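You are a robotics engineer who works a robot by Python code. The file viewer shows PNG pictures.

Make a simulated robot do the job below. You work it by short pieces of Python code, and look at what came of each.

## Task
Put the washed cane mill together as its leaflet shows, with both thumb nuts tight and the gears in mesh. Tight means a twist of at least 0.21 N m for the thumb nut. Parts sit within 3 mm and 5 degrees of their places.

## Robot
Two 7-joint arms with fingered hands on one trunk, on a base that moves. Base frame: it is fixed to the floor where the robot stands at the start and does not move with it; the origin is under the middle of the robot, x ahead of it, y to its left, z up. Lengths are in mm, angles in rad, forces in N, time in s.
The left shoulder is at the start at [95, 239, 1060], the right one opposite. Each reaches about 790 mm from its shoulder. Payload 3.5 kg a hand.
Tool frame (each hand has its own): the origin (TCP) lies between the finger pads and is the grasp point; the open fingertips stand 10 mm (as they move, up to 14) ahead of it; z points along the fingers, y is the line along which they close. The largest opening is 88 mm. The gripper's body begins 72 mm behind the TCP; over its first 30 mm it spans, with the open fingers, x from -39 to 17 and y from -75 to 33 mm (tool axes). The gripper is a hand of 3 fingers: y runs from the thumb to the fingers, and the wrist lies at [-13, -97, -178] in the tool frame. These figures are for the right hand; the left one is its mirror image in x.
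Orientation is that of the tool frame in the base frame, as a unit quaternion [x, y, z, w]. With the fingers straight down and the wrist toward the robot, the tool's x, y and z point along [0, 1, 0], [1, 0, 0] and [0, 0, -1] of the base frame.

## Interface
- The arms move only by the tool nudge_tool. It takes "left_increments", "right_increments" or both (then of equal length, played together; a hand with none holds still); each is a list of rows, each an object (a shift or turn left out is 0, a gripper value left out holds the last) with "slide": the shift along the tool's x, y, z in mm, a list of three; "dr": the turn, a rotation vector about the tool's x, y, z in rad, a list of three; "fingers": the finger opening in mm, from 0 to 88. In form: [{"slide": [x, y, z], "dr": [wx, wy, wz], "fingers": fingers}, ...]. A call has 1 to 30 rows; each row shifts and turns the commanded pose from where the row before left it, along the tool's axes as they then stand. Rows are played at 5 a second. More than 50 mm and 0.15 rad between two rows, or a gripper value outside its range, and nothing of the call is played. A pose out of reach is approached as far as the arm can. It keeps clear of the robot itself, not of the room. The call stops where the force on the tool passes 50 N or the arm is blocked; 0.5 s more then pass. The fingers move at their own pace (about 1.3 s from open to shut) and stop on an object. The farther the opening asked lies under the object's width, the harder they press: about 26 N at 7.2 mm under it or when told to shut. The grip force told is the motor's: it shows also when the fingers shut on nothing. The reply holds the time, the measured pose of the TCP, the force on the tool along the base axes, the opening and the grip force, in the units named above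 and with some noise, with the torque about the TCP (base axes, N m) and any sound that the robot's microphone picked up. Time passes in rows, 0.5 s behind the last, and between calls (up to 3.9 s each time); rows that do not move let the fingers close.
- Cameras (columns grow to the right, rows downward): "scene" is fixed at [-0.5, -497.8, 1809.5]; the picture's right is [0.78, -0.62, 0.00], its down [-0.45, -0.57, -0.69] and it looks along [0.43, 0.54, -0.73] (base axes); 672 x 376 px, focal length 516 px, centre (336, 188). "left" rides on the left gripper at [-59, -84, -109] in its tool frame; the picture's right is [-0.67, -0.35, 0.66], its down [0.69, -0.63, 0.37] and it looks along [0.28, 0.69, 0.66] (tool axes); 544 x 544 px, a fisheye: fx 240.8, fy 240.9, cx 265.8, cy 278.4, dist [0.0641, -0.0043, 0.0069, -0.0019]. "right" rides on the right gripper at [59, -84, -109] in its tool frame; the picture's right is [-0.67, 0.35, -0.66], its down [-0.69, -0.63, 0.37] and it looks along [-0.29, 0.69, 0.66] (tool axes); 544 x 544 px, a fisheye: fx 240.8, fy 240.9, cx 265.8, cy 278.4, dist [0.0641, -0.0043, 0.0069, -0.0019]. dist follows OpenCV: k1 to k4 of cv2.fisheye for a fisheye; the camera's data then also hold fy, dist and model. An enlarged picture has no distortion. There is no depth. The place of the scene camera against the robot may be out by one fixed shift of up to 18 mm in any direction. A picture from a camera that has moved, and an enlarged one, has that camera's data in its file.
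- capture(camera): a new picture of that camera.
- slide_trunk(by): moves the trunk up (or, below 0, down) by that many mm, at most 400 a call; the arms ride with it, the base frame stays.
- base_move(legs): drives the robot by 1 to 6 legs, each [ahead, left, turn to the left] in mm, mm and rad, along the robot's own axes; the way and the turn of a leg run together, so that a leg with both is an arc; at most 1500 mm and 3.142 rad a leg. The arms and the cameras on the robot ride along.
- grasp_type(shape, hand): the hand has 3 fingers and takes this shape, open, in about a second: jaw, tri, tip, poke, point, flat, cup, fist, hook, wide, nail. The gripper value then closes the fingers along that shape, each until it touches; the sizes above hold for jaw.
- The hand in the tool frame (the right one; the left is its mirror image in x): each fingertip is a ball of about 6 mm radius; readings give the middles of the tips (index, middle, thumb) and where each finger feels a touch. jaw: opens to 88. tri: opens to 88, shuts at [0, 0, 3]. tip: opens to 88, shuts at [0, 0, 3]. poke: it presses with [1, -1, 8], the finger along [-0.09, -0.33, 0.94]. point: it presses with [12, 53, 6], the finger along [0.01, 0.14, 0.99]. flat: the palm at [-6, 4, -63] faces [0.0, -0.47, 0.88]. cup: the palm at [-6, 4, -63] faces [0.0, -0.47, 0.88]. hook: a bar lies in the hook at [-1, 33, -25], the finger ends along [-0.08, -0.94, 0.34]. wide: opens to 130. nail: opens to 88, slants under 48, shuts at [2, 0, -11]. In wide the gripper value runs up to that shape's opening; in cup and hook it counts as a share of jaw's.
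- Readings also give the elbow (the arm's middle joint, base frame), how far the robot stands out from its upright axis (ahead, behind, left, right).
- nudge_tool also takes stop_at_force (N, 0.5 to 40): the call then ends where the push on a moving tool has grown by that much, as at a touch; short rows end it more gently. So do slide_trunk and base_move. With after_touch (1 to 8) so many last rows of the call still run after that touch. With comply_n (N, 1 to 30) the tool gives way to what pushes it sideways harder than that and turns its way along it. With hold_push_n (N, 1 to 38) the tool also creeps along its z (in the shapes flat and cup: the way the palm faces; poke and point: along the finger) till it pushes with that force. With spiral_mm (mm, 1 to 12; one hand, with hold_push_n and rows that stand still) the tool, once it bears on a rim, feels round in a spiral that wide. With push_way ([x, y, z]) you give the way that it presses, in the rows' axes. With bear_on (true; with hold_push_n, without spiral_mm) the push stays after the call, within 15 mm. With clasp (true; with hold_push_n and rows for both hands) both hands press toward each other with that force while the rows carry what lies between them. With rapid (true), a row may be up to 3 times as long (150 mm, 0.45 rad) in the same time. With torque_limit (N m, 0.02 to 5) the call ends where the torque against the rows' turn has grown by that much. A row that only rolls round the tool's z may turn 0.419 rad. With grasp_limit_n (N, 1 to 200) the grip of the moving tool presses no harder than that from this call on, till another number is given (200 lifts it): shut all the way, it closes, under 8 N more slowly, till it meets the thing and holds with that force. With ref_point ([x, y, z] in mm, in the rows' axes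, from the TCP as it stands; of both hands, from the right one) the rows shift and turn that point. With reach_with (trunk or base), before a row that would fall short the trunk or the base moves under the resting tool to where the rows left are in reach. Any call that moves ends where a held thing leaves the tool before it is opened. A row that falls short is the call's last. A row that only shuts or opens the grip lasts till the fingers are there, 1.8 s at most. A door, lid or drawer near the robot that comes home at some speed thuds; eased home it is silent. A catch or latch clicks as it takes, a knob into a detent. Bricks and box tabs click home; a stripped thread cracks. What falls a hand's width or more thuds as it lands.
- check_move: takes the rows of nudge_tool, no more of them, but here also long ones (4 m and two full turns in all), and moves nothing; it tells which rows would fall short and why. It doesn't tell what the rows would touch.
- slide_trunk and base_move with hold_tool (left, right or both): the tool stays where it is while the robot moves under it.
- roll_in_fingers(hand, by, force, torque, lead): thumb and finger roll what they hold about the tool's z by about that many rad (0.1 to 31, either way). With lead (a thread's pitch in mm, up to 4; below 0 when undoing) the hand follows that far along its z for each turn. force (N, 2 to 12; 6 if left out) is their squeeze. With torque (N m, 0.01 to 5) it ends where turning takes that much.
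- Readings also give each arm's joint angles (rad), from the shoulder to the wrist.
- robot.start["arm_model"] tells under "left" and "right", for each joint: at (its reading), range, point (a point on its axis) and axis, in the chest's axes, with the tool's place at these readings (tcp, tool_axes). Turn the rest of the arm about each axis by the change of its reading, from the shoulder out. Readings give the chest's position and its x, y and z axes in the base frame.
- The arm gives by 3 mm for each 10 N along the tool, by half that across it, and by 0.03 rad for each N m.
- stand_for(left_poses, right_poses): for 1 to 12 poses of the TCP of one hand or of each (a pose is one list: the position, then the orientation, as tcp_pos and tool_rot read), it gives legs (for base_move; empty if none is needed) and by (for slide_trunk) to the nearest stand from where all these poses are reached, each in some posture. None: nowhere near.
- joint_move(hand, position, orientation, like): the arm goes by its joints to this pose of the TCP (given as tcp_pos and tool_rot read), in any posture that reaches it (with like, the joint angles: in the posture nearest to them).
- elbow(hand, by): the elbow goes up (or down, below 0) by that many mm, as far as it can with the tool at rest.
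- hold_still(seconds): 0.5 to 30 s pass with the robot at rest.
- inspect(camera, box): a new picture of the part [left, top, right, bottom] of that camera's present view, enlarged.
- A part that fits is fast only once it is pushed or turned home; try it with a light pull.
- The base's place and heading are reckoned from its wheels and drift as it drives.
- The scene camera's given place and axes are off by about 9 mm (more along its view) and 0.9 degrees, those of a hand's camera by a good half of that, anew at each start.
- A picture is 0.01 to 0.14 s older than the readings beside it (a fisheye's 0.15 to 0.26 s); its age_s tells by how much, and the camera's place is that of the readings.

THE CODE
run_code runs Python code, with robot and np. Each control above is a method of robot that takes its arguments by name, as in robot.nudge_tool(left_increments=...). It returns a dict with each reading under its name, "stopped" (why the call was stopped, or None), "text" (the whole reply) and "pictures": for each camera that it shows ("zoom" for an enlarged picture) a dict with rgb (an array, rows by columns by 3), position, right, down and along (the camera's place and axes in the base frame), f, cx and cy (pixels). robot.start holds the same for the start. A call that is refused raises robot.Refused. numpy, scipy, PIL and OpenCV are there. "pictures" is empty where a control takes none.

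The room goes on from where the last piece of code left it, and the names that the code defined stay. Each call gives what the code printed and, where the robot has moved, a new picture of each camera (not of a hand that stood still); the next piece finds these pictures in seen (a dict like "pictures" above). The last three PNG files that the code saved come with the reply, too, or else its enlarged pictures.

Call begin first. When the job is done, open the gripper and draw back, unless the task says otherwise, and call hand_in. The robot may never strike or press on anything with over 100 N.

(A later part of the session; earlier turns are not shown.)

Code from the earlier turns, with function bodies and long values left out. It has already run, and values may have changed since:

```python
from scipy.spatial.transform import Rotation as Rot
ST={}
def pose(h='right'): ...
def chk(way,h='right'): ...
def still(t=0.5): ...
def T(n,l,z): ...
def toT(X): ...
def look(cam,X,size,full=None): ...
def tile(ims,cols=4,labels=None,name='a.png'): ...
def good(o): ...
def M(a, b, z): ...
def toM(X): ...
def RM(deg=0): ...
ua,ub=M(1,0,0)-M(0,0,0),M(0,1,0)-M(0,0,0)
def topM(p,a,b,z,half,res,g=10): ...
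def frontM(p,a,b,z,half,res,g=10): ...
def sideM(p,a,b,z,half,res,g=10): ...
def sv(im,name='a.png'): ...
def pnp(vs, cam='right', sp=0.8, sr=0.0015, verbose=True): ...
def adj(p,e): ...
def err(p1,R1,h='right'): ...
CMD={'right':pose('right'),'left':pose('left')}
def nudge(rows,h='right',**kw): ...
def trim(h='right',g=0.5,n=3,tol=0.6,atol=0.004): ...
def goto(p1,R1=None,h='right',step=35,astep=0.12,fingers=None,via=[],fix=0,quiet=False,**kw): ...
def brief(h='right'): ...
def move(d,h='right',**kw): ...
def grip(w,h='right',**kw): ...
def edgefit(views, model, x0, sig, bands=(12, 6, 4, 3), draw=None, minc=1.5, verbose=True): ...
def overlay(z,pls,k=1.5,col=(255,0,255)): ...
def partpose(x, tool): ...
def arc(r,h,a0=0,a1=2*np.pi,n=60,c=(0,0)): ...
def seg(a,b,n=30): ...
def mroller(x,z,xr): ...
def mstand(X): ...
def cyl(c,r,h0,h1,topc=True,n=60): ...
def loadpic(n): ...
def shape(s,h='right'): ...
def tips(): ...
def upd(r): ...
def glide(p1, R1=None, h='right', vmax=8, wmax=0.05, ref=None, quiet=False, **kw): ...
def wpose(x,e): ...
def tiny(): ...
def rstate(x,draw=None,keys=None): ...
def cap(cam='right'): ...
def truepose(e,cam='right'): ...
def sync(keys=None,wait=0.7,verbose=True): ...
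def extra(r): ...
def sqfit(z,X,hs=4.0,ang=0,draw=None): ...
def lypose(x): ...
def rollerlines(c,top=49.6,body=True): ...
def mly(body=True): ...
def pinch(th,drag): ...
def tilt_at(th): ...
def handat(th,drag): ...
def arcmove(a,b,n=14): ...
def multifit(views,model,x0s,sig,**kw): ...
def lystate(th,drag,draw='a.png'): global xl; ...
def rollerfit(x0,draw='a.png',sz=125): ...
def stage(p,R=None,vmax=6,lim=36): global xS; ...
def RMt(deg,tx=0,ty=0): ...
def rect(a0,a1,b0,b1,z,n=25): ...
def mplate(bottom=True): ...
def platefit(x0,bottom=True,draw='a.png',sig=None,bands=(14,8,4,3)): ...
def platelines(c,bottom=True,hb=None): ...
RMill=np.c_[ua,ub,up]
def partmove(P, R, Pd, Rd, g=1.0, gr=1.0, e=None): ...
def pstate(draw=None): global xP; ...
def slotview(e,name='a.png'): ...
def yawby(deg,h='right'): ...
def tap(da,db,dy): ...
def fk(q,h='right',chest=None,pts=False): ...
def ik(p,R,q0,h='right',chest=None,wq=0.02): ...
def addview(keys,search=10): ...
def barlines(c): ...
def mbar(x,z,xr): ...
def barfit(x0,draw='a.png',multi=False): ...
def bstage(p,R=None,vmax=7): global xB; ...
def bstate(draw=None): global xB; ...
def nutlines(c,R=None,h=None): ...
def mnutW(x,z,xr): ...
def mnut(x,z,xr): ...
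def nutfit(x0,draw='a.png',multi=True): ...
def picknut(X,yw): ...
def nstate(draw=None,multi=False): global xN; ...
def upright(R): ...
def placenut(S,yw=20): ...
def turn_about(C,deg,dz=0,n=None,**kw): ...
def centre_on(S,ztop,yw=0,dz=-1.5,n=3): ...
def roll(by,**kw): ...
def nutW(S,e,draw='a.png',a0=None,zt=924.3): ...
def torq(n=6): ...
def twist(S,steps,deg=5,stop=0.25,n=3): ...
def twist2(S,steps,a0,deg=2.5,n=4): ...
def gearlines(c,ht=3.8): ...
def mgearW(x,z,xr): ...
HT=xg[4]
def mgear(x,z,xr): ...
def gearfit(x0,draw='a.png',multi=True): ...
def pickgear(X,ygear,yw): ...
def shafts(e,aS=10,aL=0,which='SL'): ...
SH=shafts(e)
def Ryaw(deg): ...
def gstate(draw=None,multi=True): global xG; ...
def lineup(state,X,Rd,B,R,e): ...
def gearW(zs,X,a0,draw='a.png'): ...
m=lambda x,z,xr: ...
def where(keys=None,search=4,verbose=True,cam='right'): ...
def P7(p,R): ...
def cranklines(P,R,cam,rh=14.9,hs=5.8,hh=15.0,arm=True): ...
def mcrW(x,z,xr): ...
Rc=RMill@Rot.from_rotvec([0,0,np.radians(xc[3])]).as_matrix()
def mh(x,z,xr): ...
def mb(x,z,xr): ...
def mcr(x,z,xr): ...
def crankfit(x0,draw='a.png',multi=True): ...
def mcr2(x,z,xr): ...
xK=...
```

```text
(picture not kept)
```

```python
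r=chk([(T(572,-126,880),CMD['right'][1]),(T(600,-126,985),CMD['right'][1]),(M(48,-26,985),RMt(90,0,-4))])
if 'every row' in r['text']:
    glide(T(572,-126,880),vmax=8); still(0.5); xK=crankfit(xK,None); tips()
    glide(T(600,-126,985),vmax=8); still(0.5); xK=crankfit(xK); tips(); print(ST['right_joint angles'])
```

```text
every row is in reach
right fingertips at the last pose, as now bent (base frame): [[651.0, 192.0, 983.0], [667.0, 196.0, 984.0], [665.0, 170.0, 985.0]]
R t 1197.6 T [ 572.4  -127.42  880.6 ] M [ -70.2  -180.31] yawM 90.8 tilt [46. 16.] F [0.2, 0.2, -2.1] Tq [-0.01, 0.02, 0.01] w 12.2 gf 19.5 | stop: None
fit [ 48.27  -2.47  -9.8    0.38   5.08 -89.28] sd [0.02 0.08 0.11 0.14 0.18 0.36] inl 180/190
   tips [[6.8, 11.8, 3.2], [-8.4, 11.1, 3.1], [-0.2, -13.0, 1.6]] touch [[7.0, 8.6, 3.8], [-7.7, 8.4, 3.3], [-0.1, -8.9, 1.5]] mean [-0.06, -0.57, -1.79]
   > right hand out of reach, approached as far as the arm can: row 21 (row 21: joint 5 at its end (1 is at the shoulder); short by 4.0 mm and 0.0 rad)
R t 1202.8 T [ 600.08 -127.5   981.4 ] M [ -42.53 -181.03] yawM 90.8 tilt [46. 16.] F [0.2, 0.1, -1.7] Tq [0.0, 0.01, 0.05] w 12.3 gf 20.0 | stop: None
fit [ 49.24   0.89  -8.57  -0.3    3.68 -93.49] sd [0.02 0.09 0.11 0.15 0.18 0.35] inl 182/190
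   tips [[6.8, 11.8, 3.2], [-8.4, 11.3, 1.7], [0.8, -13.0, 1.5]] touch [[7.4, 9.6, 2.6], [-8.4, 8.0, 2.1], [0.2, -10.0, 2.0]] mean [0.03, -0.08, -1.66]
[1.319, 1.264, -0.4, 1.084, 2.883, -2.457, -0.374]
at 1203 s; pictures: scene, right, a.png
```

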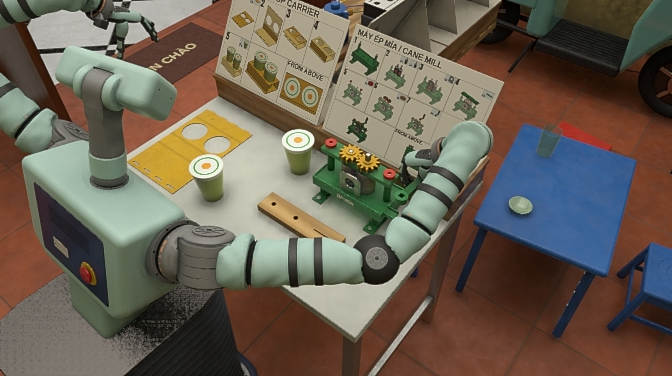

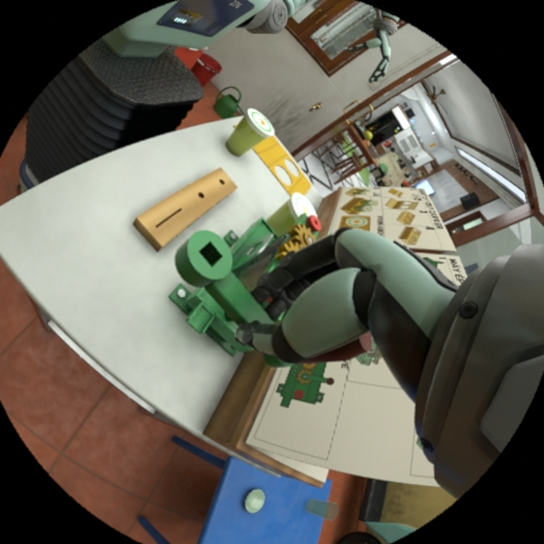

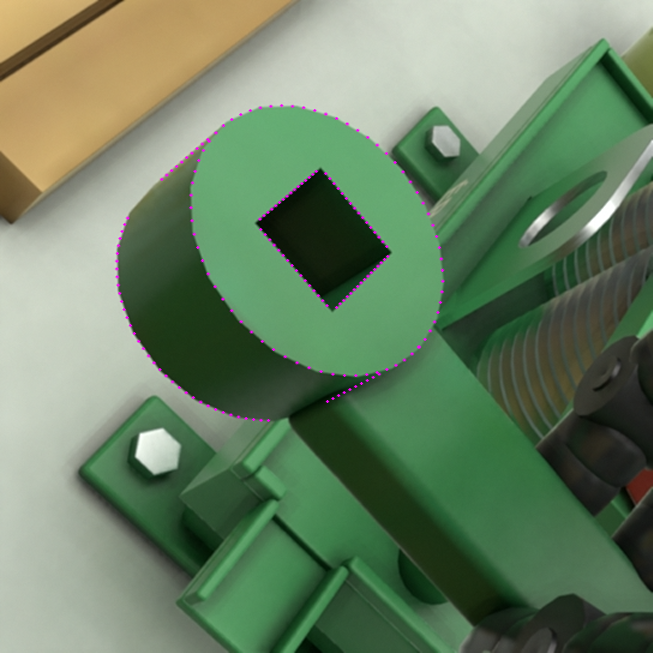

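```python
CMD['right']=pose('right')
r=chk([(M(48,-26,980),RMt(90,0,-4))])
glide(M(48,-26,980),RMt(90,0,-4),vmax=7); print(ST['right_joint angles'])
still(1.5)
def kstate(draw=None,multi=True,wait=0.8):
    global xK
    still(wait); xK=crankfit(xK,draw,multi); e,v=where(verbose=False); P,R=wpose(xK,e); B=P-16*R[:,2]
    print('  bottom M',toM(B),'rot',np.degrees(Rot.from_matrix(RMill.T@R).as_rotvec()),[k for k,o in v.items() if good(o)],'F',ST['right_mean force'],'Tq',ST['right_torque'])
    return B,R,e
B,R,e=kstate('a.png')
z=adj(look('right',M(0,-10,945),110),e); sv(z['rgb'],'b.png')
print(SH)
```

```text
every row is in reach
right fingertips at the last pose, as now bent (base frame): [[654.0, 193.0, 976.0], [669.0, 195.0, 978.0], [666.0, 170.0, 978.0]]
R t 1209.9 T [688.06  29.64 979.  ] M [ 49.05 -25.97] yawM 89.6 tilt [70. 21.] F [-0.1, 0.1, -1.5] Tq [0.0, 0.01, -0.03] w 12.2 gf 19.8 | stop: None
[1.555, 0.845, -0.415, 0.918, 2.438, -2.265, -0.354]
fit [ 48.78  -2.56  -9.82  -0.46   5.33 -89.86] sd [0.02 0.09 0.11 0.15 0.19 0.36] inl 178/190
  bottom M [ -2.46 -26.35 969.25] rot [ 0.79  1.1  -0.19] ['cup1', 'rackL', 'rackS', 'nutL', 'nutR'] F [0.34, 0.19, -2.05] Tq [-0.01, 0.04, 0.03]
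{'S': (array([603.69, 220.69, 931.7 ]), np.float64(9.93500073819368)), 'L': (array([616.4 , 170.14, 949.7 ]), np.float64(0.16828968843929626))}
at 1212 s; pictures: scene, right, a.png, b.png
```

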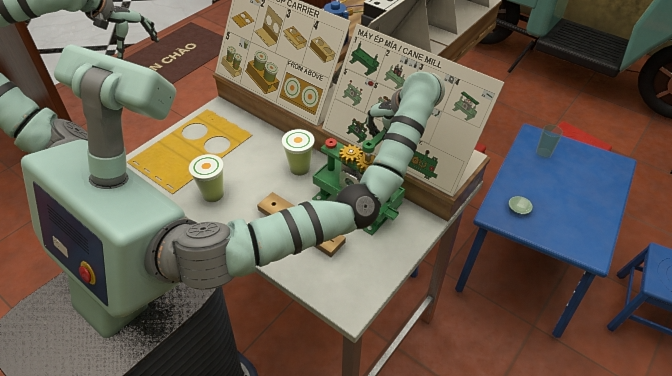

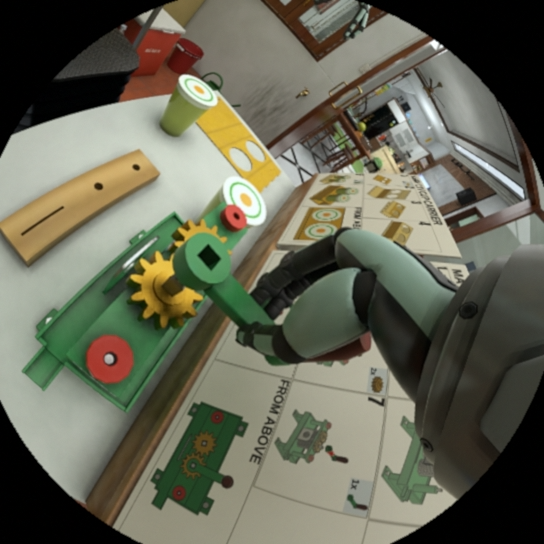

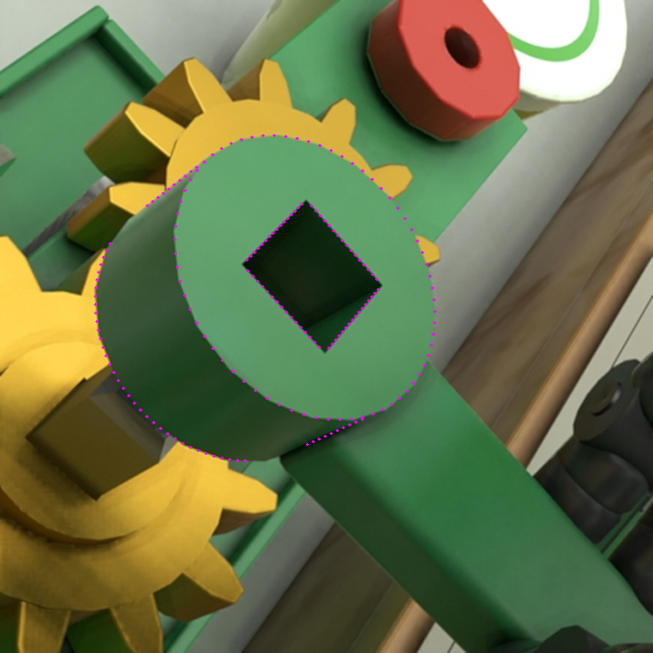

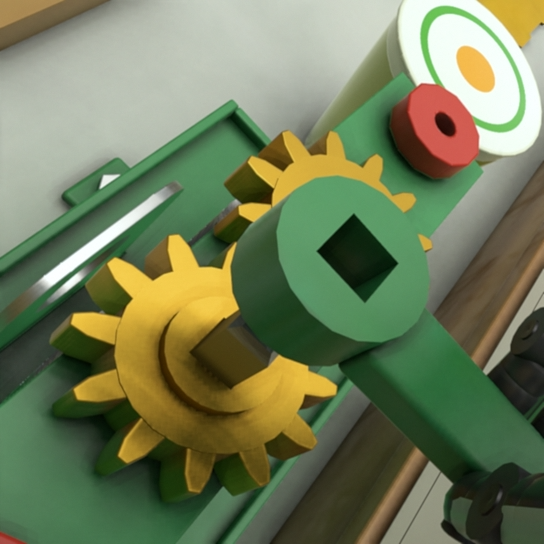

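```python
def gearhere(e,draw=None):
    z=adj(look('right',M(0,-26,925),80),e)
    m=lambda x,z,xr: mgearW([*x,HT],z,[*xr,HT])
    x=multifit([z],m,[[*toT(M(0,-26.1,931.9)),d] for d in(-2,0,2)],[2,2,0.01,6],bands=(10,6,4,3),minc=1.0)
    print('  gear M',toM(T(*x[:3])),'yaw %.1f'%x[3])
    if draw: sv(overlay(z,m(x,z,x),1.2),draw)
    return x
xg=gearhere(e,'c.png')
X=M(-0.3,-26.0,949.7); Rd=RMill@Rot.from_rotvec([0,0,np.radians(0.2)]).as_matrix()
B,R,e=lineup(lambda:kstate('a.png'),X,Rd,B,R,e)
xg=gearhere(e,'b.png')
```

```text
fit [638.66  28.01 931.9    0.24] sd [0.02 0.03 0.01 0.06] inl 209/336
  gear M [ -0.37 -26.46 931.9 ] yaw 0.2
fit [ 48.77  -2.62  -9.85  -0.44   5.36 -89.82] sd [0.02 0.09 0.12 0.15 0.21 0.36] inl 178/190
  bottom M [ -1.72 -25.67 963.71] rot [-0.21  0.19  0.32] ['cup1', 'rackL', 'rackS', 'nutL', 'nutR'] F [-0.28, -0.19, -1.69] Tq [0.01, 0.02, 0.03]
fit [ 48.77  -2.61  -9.84  -0.42   5.4  -89.83] sd [0.02 0.09 0.12 0.15 0.2  0.36] inl 176/190
  bottom M [  0.45 -26.51 955.19] rot [ 0.03 -0.05  0.35] ['cup1', 'rackL', 'rackS', 'nutL', 'nutR'] F [0.21, -0.08, -2.18] Tq [0.0, 0.02, 0.0]
fit [ 48.92  -2.99  -9.89  -0.18   5.37 -89.32] sd [0.02 0.09 0.11 0.15 0.19 0.35] inl 174/190
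  bottom M [  0.23 -25.85 952.67] rot [-0.2  -0.1   0.83] ['cup1', 'rackL', 'rackS', 'nutL', 'nutR'] F [-0.16, -0.2, -1.82] Tq [0.03, 0.06, -0.01]
fit [638.59  27.88 931.9    0.14] sd [0.03 0.03 0.01 0.06] inl 186/336
  gear M [ -0.44 -26.58 931.9 ] yaw 0.1
at 1218 s; pictures: scene, right, c.png, a.png, b.png
```

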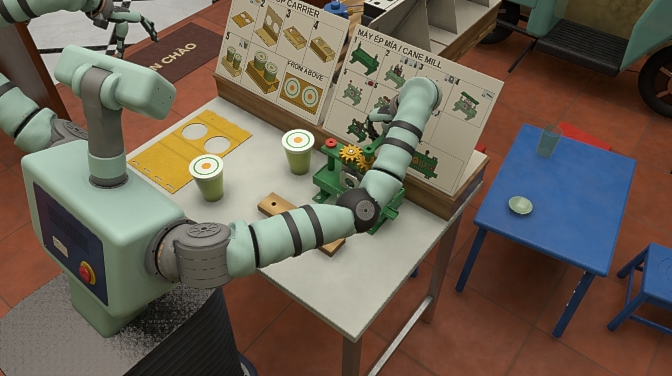

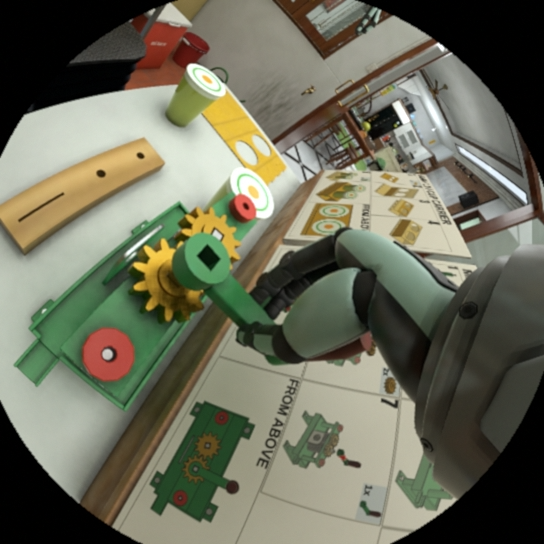

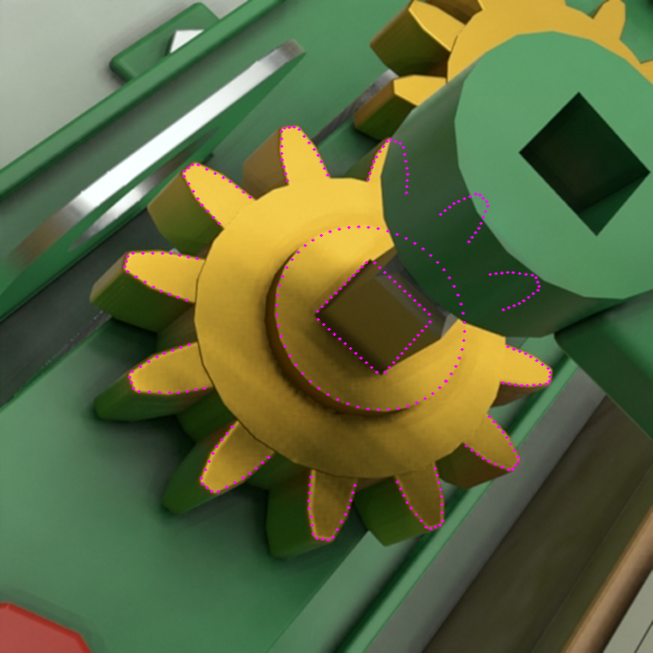

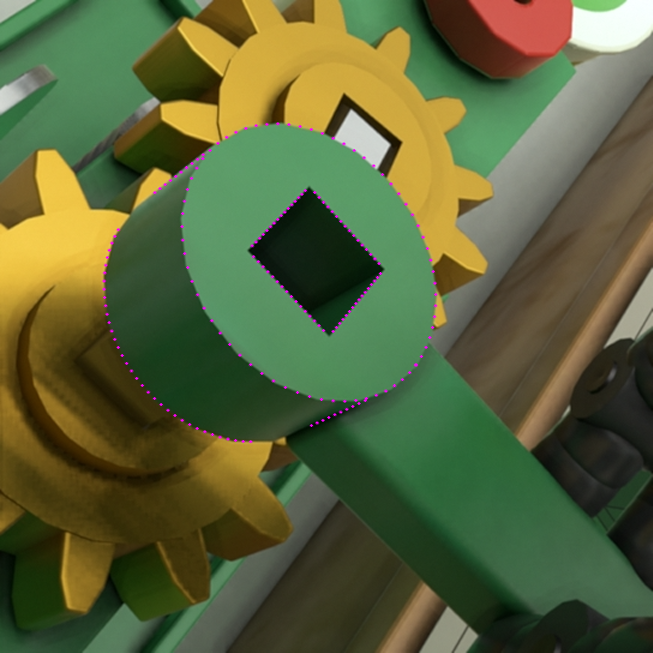

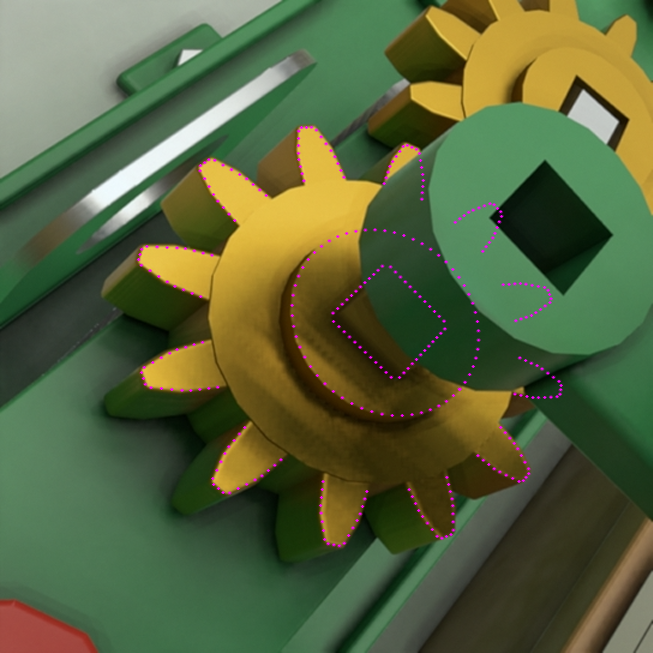

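```python
r=move(-0.5*ua-0.5*ub+np.array([0,0,-8]),step=0.8,stop_at_force=2.5)
B,R,e=kstate('a.png'); xg=gearhere(e)
```

```text
R t 1220.4 T [689.77  29.96 957.8 ] M [ 50.78 -25.68] yawM 90.3 tilt [95. 16.] F [0.6, 0.0, -1.3] Tq [-0.01, 0.03, 0.0] w 11.7 gf 19.7 | stop: None
fit [ 48.97  -2.58  -9.78  -0.04   5.28 -89.58] sd [0.02 0.08 0.11 0.14 0.2  0.35] inl 178/190
  bottom M [ -0.2  -26.22 945.85] rot [-0.34 -0.18  0.55] ['cup1', 'rackL', 'rackS', 'nutL', 'nutR'] F [0.22, 0.25, -1.75] Tq [0.01, 0.0, 0.0]
fit [638.61  27.93 931.9    0.21] sd [0.03 0.03 0.01 0.06] inl 175/336
  gear M [ -0.42 -26.53 931.9 ] yaw 0.2
at 1221 s; pictures: scene, right, a.png
```

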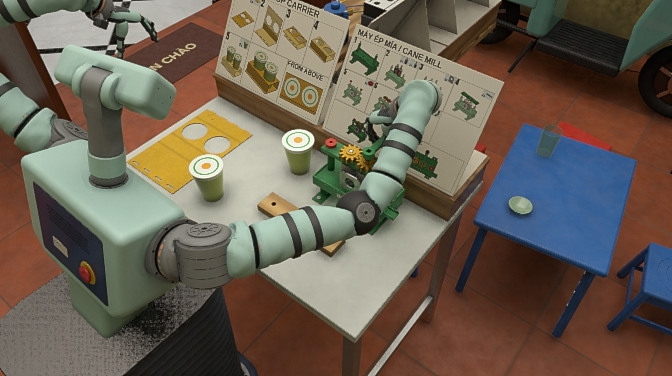

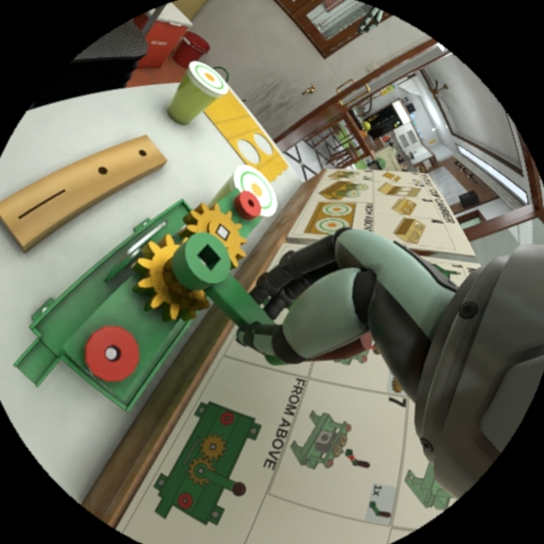

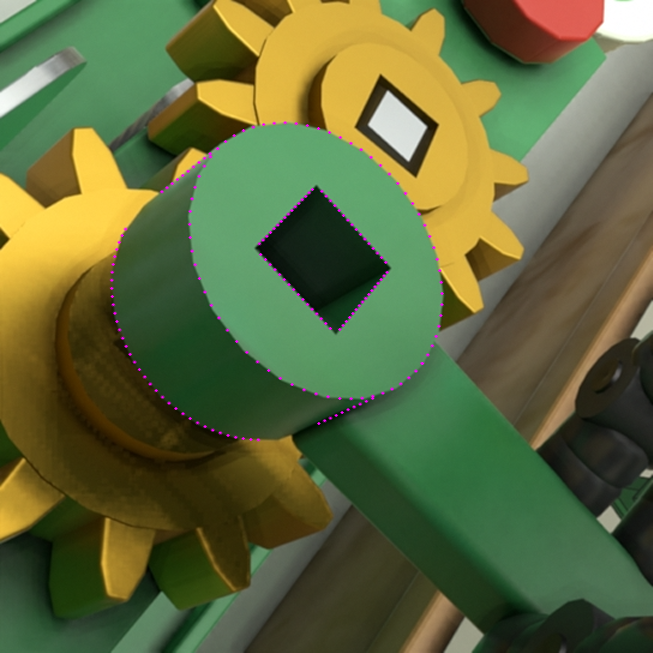

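```python
r=move([0,0,-8],step=0.8,stop_at_force=2.5)
B,R,e=kstate(None)
if not r['stopped'] and abs(xK[4]-5.3)<1.5:
    r=move([0,0,-(B[2]-931.9)-0.5],step=0.6,stop_at_force=2.5)
    B,R,e=kstate('a.png')
```

```text
> stopped in row 2 (right hand): the force on the tool changed by as much as was asked; the commanded pose now lies on the row's line, as far along as the tool got
R t 1222.2 T [689.99  31.35 956.1 ] M [ 51.02 -24.3 ] yawM 90.0 tilt [95. 14.] F [0.0, 1.0, -1.6] Tq [0.01, 0.01, 0.01] w 11.8 gf 20.1 | stop: stopped in row 2 (right hand): the force on the tool changed by as much as was asked; the commanded pose now lies on the row's line, as far along as the tool got
fit [ 48.62  -2.4  -10.64   0.63   6.24 -89.66] sd [0.02 0.09 0.11 0.14 0.19 0.35] inl 176/190
  bottom M [ -0.63 -26.22 945.23] rot [-1.01  0.79  0.44] ['cup1', 'rackL', 'rackS', 'nutL', 'nutR'] F [1.8, 0.62, -1.92] Tq [-0.03, 0.01, 0.01]
at 1223 s; pictures: scene, 3403_zoom.png, 3404_zoom.png, 3405_zoom.png
```

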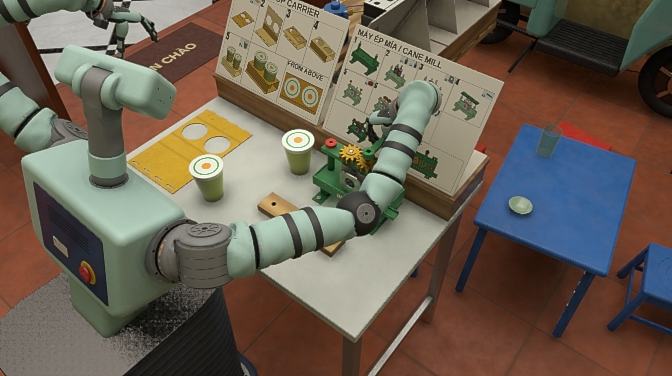

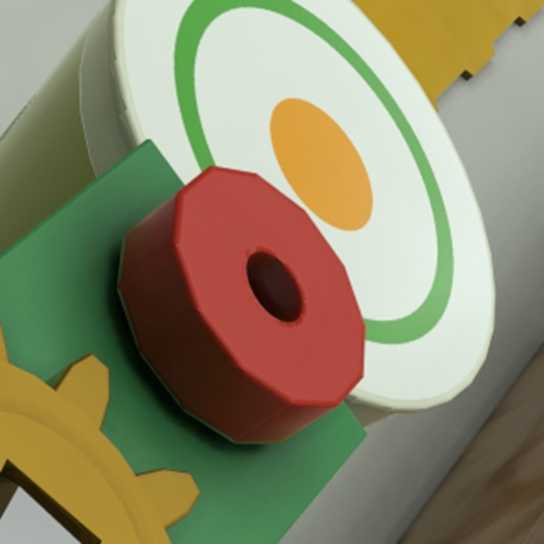

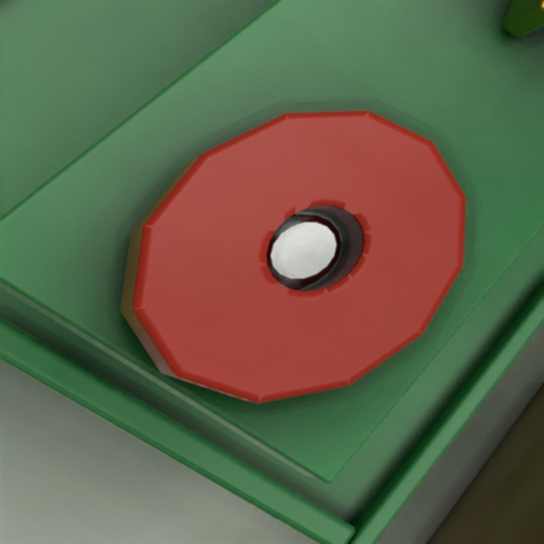

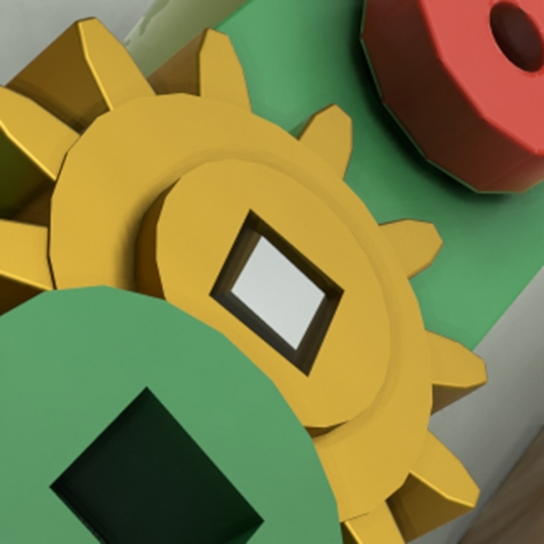

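```python
r=move(0.4*ua+0.1*ub+np.array([0,0,-5]),step=0.8,stop_at_force=5)
B,R,e=kstate('a.png')
```

```text
R t 1224.8 T [689.15  31.75 952.6 ] M [ 50.2  -23.89] yawM 90.1 tilt [95. 14.] F [0.7, -0.5, -1.6] Tq [-0.01, -0.02, -0.04] w 11.5 gf 20.2 | stop: None
fit [ 48.66  -2.59 -11.18   0.22   6.95 -89.45] sd [0.02 0.09 0.11 0.16 0.2  0.38] inl 177/190
  bottom M [ -0.68 -25.76 941.83] rot [-0.64  1.46  0.71] ['cup1', 'rackL', 'rackS', 'nutL', 'nutR', 'gearS'] F [0.41, -0.62, -1.91] Tq [0.03, -0.01, 0.03]
at 1226 s; pictures: scene, right, a.png
```

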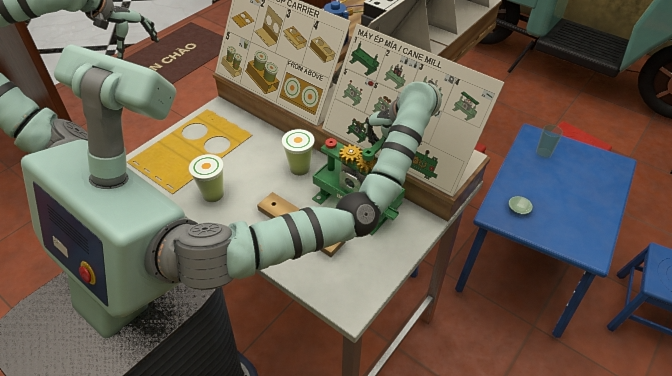

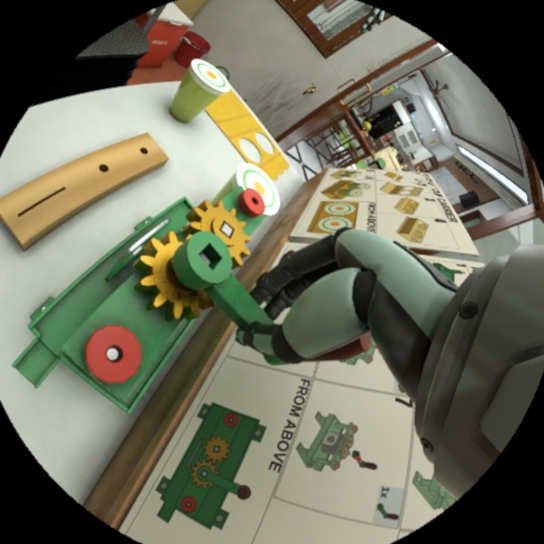

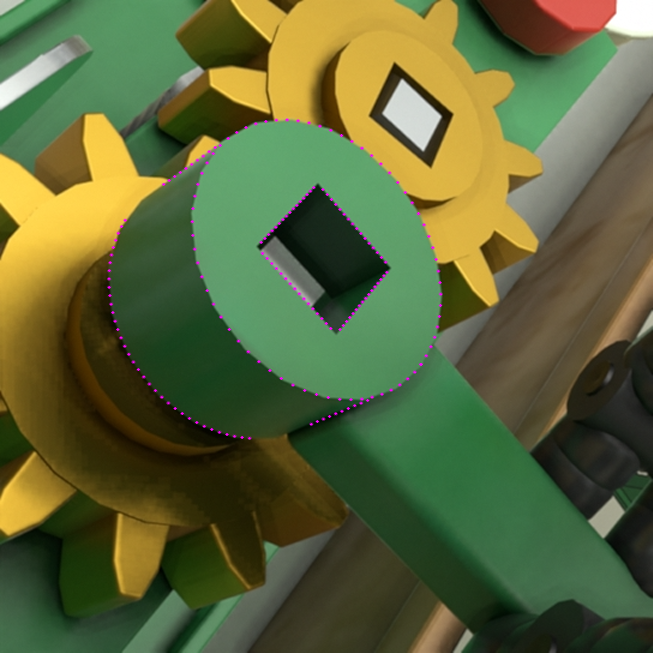

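```python
p1,R1=partmove(B,R,B+[0,0,-1],Rd,g=1.0,gr=0.9,e=e)
r=goto(p1,R1,step=0.5,astep=0.008,stop_at_force=6)
B,R,e=kstate(None)
r=move([0,0,-5],step=0.8,stop_at_force=5)
B,R,e=kstate('a.png')
```

```text
R t 1227.4 T [690.6  30.9 952.2] M [ 51.63 -24.76] yawM 89.4 tilt [112.  25.] F [-1.1, -1.1, -0.8] Tq [0.01, 0.03, 0.05] w 12.1 gf 20.1 | stop: None
fit [ 48.86  -3.09 -11.5    0.11   7.18 -89.  ] sd [0.02 0.09 0.11 0.16 0.19 0.38] inl 183/190
  bottom M [  0.19 -25.4  941.3 ] rot [-0.09  0.64  0.38] ['rackL', 'rackS', 'nutL', 'nutR', 'gearS'] F [-1.75, -1.51, -1.77] Tq [0.01, 0.03, 0.02]
R t 1229.8 T [689.52  30.64 946.6 ] M [ 50.53 -25.  ] yawM 89.2 tilt [112.  25.] F [-1.1, -1.5, -0.7] Tq [-0.01, 0.06, 0.03] w 11.9 gf 20.1 | stop: None
fit [ 47.69  -3.   -13.45   0.61   9.5  -88.51] sd [0.02 0.08 0.1  0.14 0.19 0.4 ] inl 180/190
  bottom M [ -0.52 -25.7  938.42] rot [-0.54  2.98  0.78] ['rackL', 'rackS', 'nutL', 'nutR', 'gearS'] F [-1.06, -0.87, -0.89] Tq [-0.03, 0.05, 0.01]
at 1231 s; pictures: scene, right, a.png
```

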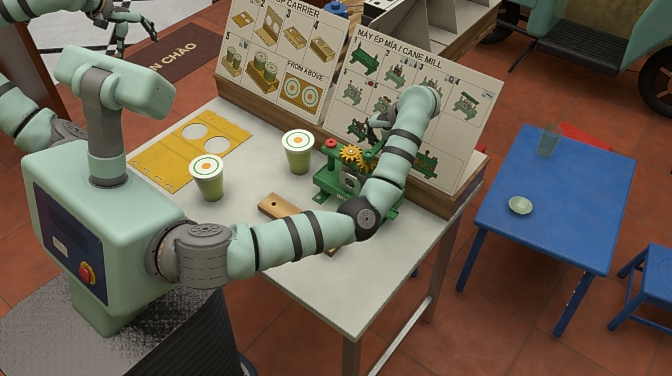

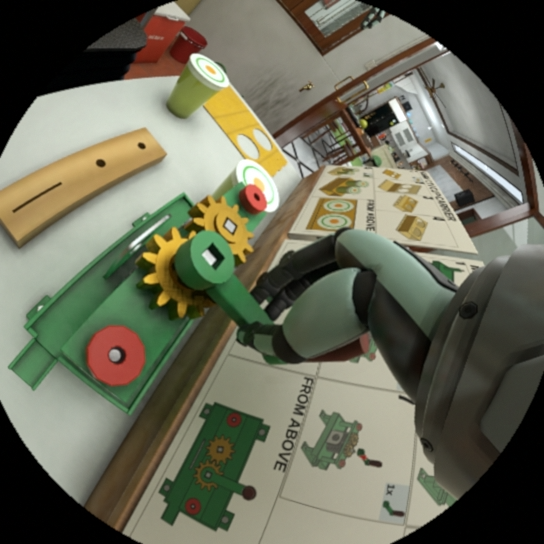

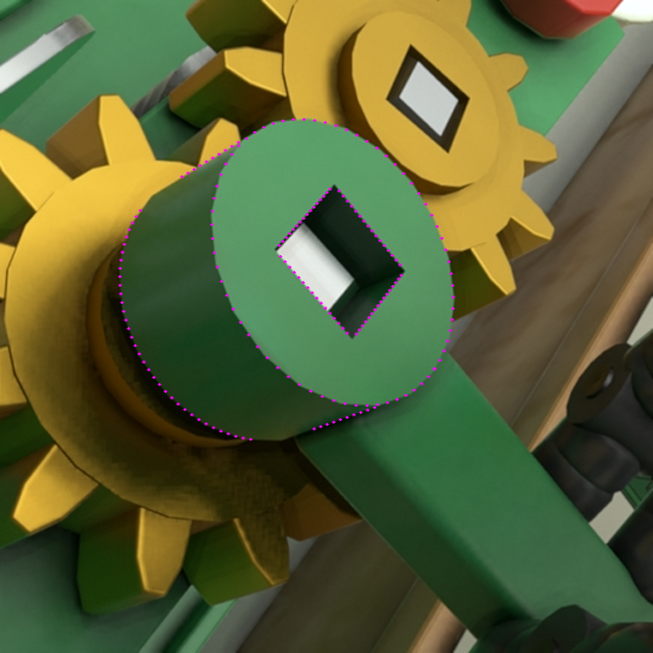

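```python
p1,R1=partmove(B,R,B+[0,0,-3.5]-0.3*ua-0.3*ub,RMill@Rot.from_rotvec(np.radians([0,-0.5,0.5])).as_matrix(),g=1.0,gr=1.0,e=e)
print(toM(p1)-toM(CMD['right'][0]))
r=goto(p1,R1,step=0.5,astep=0.008,stop_at_force=7)
B,R,e=kstate('a.png')
```

```text
[-0.87 -0.63 -0.47]
R t 1232.7 T [688.36  31.41 945.8 ] M [ 49.4 -24.2] yawM 89.1 tilt [173.  48.] F [-0.9, -0.1, -2.9] Tq [-0.02, 0.03, 0.05] w 12.0 gf 20.0 | stop: None
fit [ 47.99  -2.99 -12.07   0.67   7.93 -88.96] sd [0.02 0.08 0.1  0.15 0.17 0.36] inl 188/190
  bottom M [ -0.04 -25.78 933.18] rot [-0.32 -2.39  0.18] ['rackL', 'rackS', 'nutL', 'nutR', 'gearS'] F [-0.43, -0.42, -2.38] Tq [-0.01, 0.03, 0.01]
at 1234 s; pictures: scene, right, a.png
```

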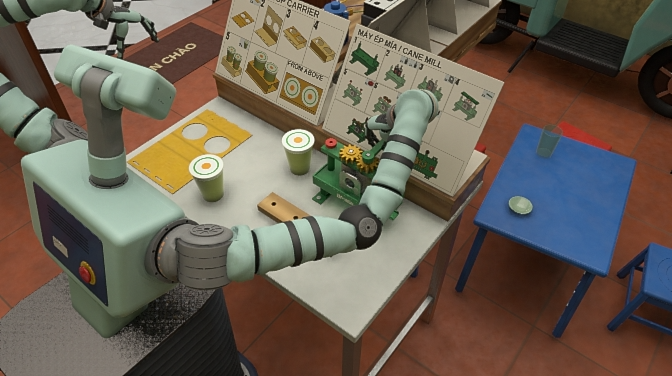

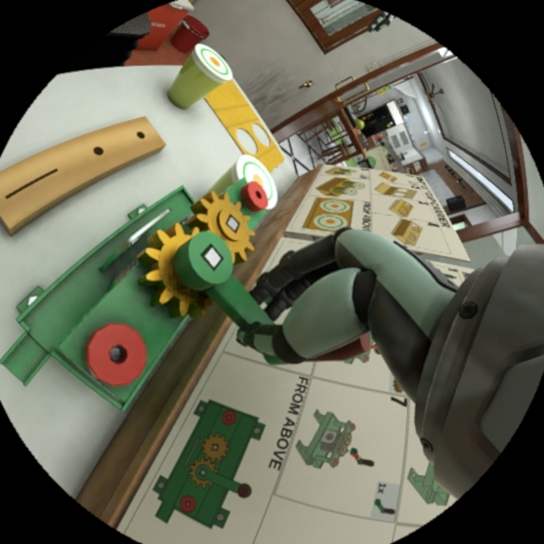

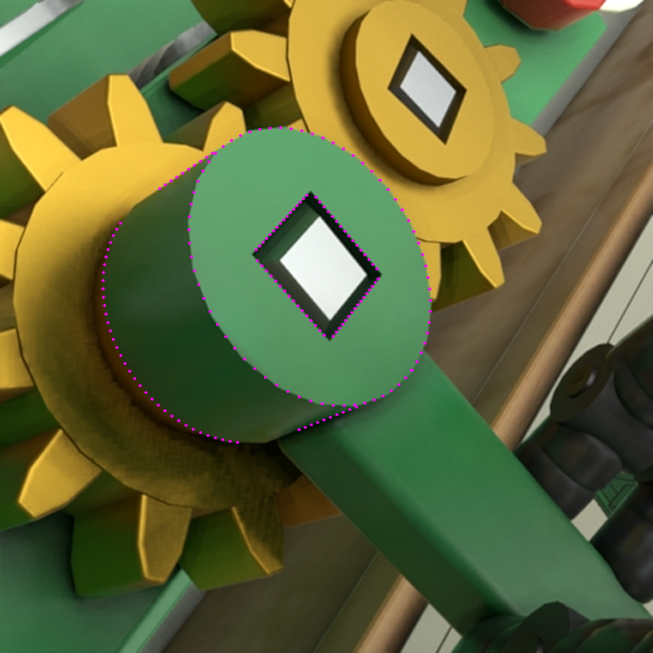

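```python
r=move([0,0,-3.0],step=0.5,stop_at_force=5)
B,R,e=kstate('a.png'); xg=gearhere(e)
```

```text
R t 1235.0 T [688.78  31.01 942.1 ] M [ 49.81 -24.61] yawM 89.3 tilt [173.  49.] F [0.7, 0.1, -1.7] Tq [0.02, 0.02, 0.03] w 12.0 gf 20.0 | stop: None
fit [ 47.24  -3.15 -14.14   0.64  10.16 -89.  ] sd [0.02 0.09 0.12 0.15 0.19 0.52] inl 184/190
  bottom M [ -0.37 -25.81 931.82] rot [-0.22 -0.14  0.16] ['rackL', 'rackS', 'nutL', 'nutR', 'gearS'] F [0.57, -0.57, -1.55] Tq [0.0, 0.02, 0.03]
fit [638.5   28.04 931.9    0.15] sd [0.03 0.03 0.01 0.07] inl 151/336
  gear M [ -0.53 -26.43 931.9 ] yaw 0.2
at 1236 s; pictures: scene, right, a.png
```

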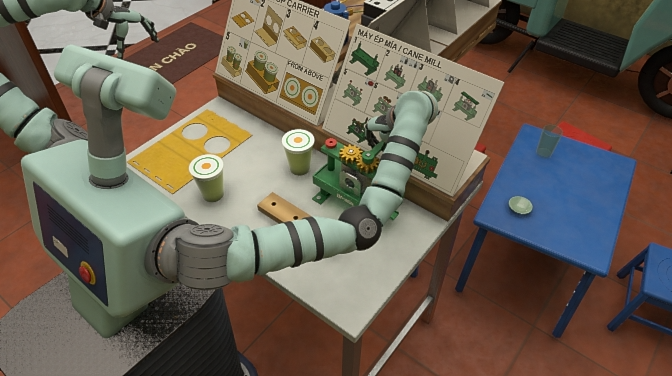

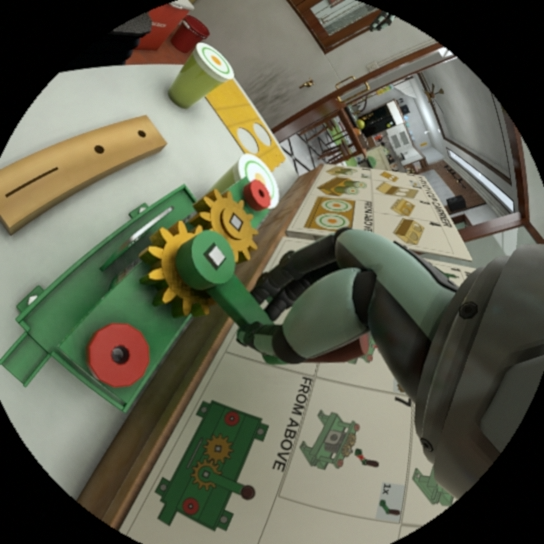

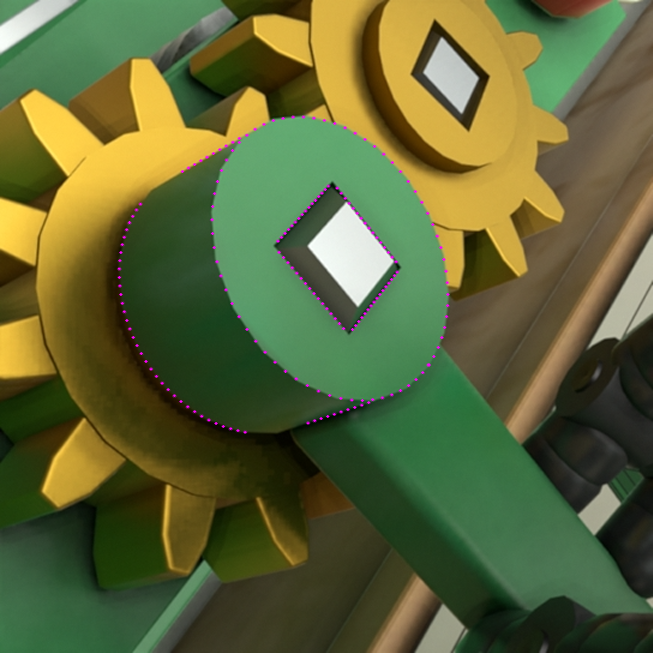

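```python
r=nudge([{'fingers':w} for w in (10,14,18,22,26,30,34,38,40)],'right'); brief()
B,R,e=kstate('a.png',wait=1.5); tips()
```

```text
R t 1239.2 T [689.01  30.65 942.1 ] M [ 50.03 -24.98] yawM 89.2 tilt [173.  48.] F [0.2, -0.1, -0.1] Tq [0.05, 0.01, 0.0] w 38.5 gf 0.0 | stop: None
fit [ 46.99  -2.75 -14.63   1.29  12.77 -88.98] sd [0.02 0.08 0.1  0.14 0.16 0.38] inl 175/190
  bottom M [ -0.67 -25.94 932.3 ] rot [-0.86  2.41  0.09] ['rackL', 'rackS', 'nutL', 'nutR', 'gearS'] F [0.09, -0.08, 0.05] Tq [0.01, -0.02, 0.0]
   tips [[6.6, 25.2, 3.5], [-8.2, 26.1, 3.0], [-0.5, -27.9, 2.3]] touch None mean [0.09, -0.08, 0.05]
at 1241 s; pictures: scene, right, a.png
```

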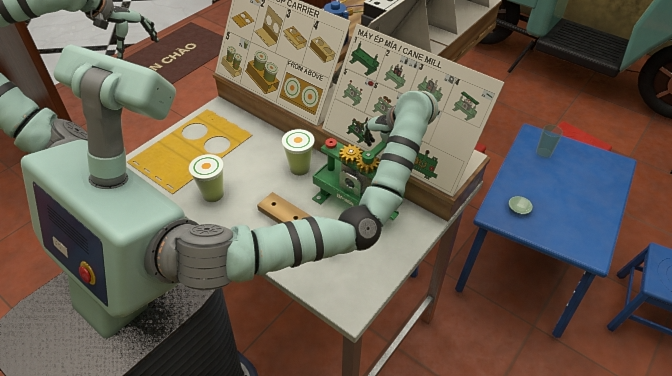

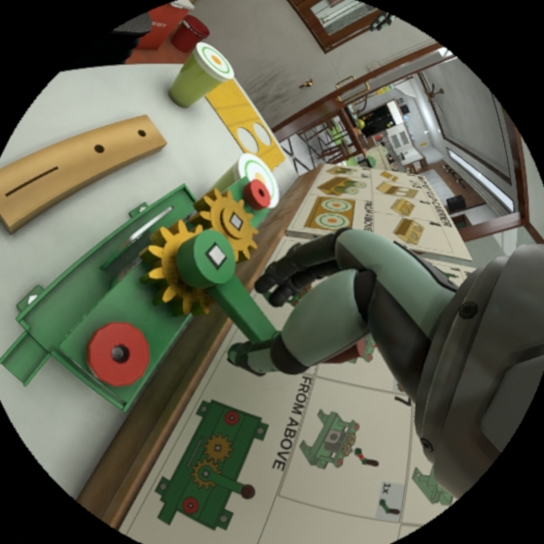

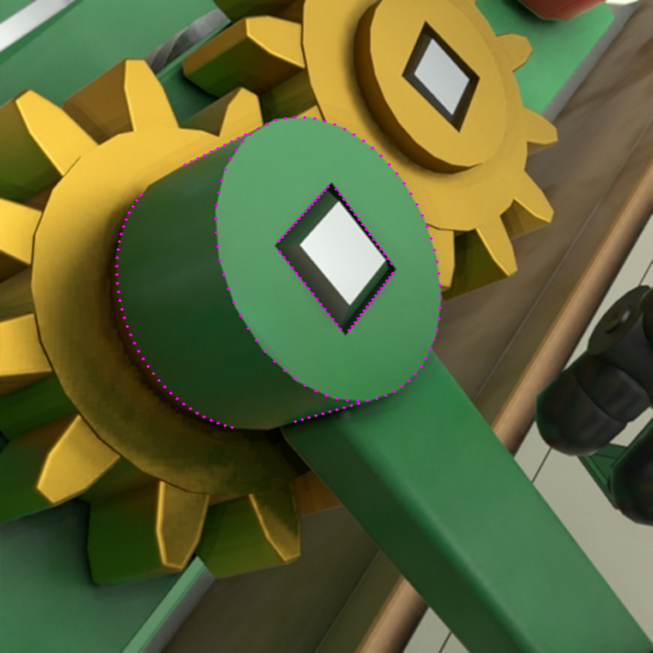

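```python
p0,R0=CMD['right']
r=chk([(p0-R0[:,2]*40,R0),(M(10,-26,1030),R0)])
if 'every row' in r['text']:
    goto(p0-R0[:,2]*40,R0,step=5,stop_at_force=4)
    goto(M(10,-26,1030),R0,step=12)
    e=sync()
    FV=[adj(look('right',M(30,-26,955),130),e)]
    sv(FV[0]['rgb'],'a.png')
```

```text
every row is in reach
right fingertips at the last pose, as now bent (base frame): [[615.0, 195.0, 1026.0], [628.0, 199.0, 1030.0], [634.0, 146.0, 1028.0]]
R t 1242.7 T [683.06  29.34 982.3 ] M [ 44.06 -26.15] yawM 89.2 tilt [173.  48.] F [-1.0, 0.2, -0.2] Tq [0.02, -0.02, -0.02] w 38.5 gf 0.0 | stop: None
R t 1244.1 T [ 648.88   30.6  1030.2 ] M [  9.91 -24.1 ] yawM 89.2 tilt [175.  49.] F [-0.2, -0.1, -0.7] Tq [-0.03, 0.0, 0.03] w 38.5 gf 0.1 | stop: None
  sync n=6 T [ 647.43   32.   1029.23] true-cmd [-1.58  3.3  -0.77] [-2.19 -3.75 -1.31]
at 1245 s; pictures: scene, right, a.png
```

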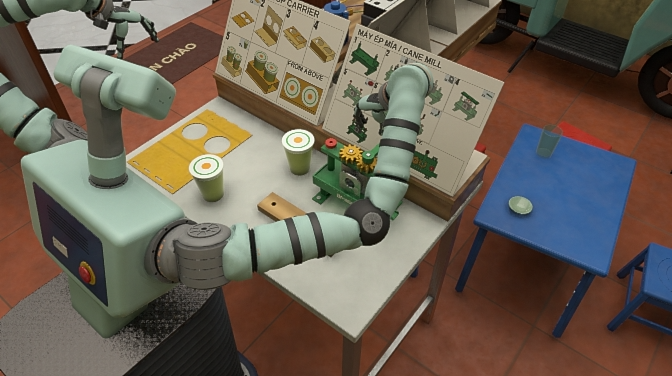

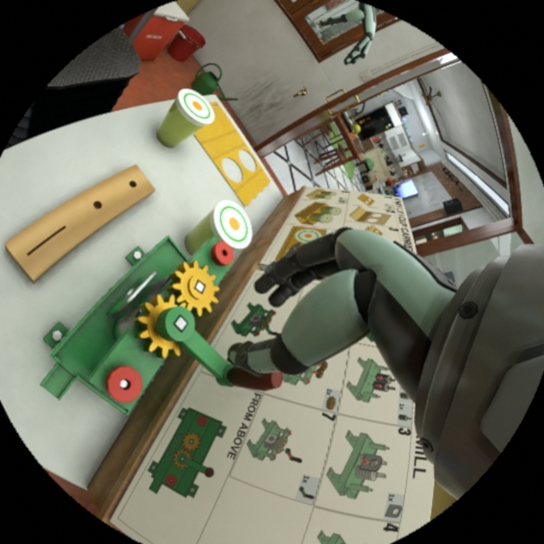

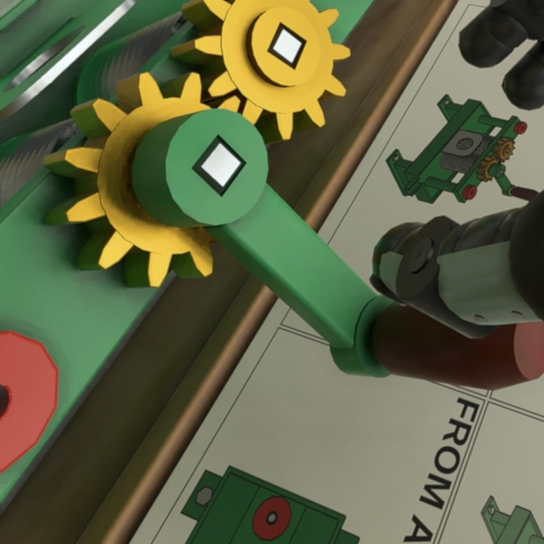

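```python
way=[(M(-60,-40,1020),RMt(60,0,-8)),(M(-120,-50,960),RMt(10,0,0)),(M(-130,-60,900),RMt(0,0,0))]
r=chk(way)
if 'every row' in r['text']:
    goto(*way[0],step=20,astep=0.08); goto(*way[1],step=20,astep=0.08)
    e=sync(); FV.append(adj(look('right',M(20,-20,945),150),e)); zA=adj(look('right',M(0,0,880),300),e)
    goto(*way[2],step=15,astep=0.08)
    e=sync(); FV.append(adj(look('right',M(20,-20,945),150),e)); zB=adj(look('right',M(0,0,880),300),e)
    tile([zA['rgb'],zB['rgb']],2,name='a.png'); tile([FV[1]['rgb'],FV[2]['rgb']],2,name='b.png')
```

```text
every row is in reach
right fingertips at the last pose, as now bent (base frame): [[521.0, 116.0, 896.0], [526.0, 102.0, 897.0], [473.0, 96.0, 897.0]]
R t 1246.7 T [ 581.48    9.51 1021.6 ] M [-57.96 -43.63] yawM 60.2 tilt [133. -40.] F [-1.3, -0.8, 0.1] Tq [-0.01, 0.02, 0.02] w 38.5 gf 0.0 | stop: None
R t 1249.5 T [520.04  -1.67 961.1 ] M [-119.65  -53.38] yawM 10.3 tilt [-2.  1.] F [-1.0, 0.3, 0.4] Tq [-0.03, -0.01, -0.01] w 38.5 gf 0.0 | stop: None
  sync n=4 T [519.69  -0.74 961.31] true-cmd [ 0.08 -2.45  1.31] [2.15 0.95 3.83]
R t 1251.6 T [510.75  -7.75 899.1 ] M [-129.07  -59.25] yawM -0.2 tilt [ 0. -3.] F [0.0, 1.0, -0.2] Tq [-0.03, -0.07, 0.01] w 38.5 gf 0.1 | stop: None
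  sync n=3 T [510.71  -7.78 898.69] true-cmd [ 0.87  0.74 -1.31] [-0.06 -0.75 -3.61]
at 1252 s; pictures: scene, right, a.png, b.png
```

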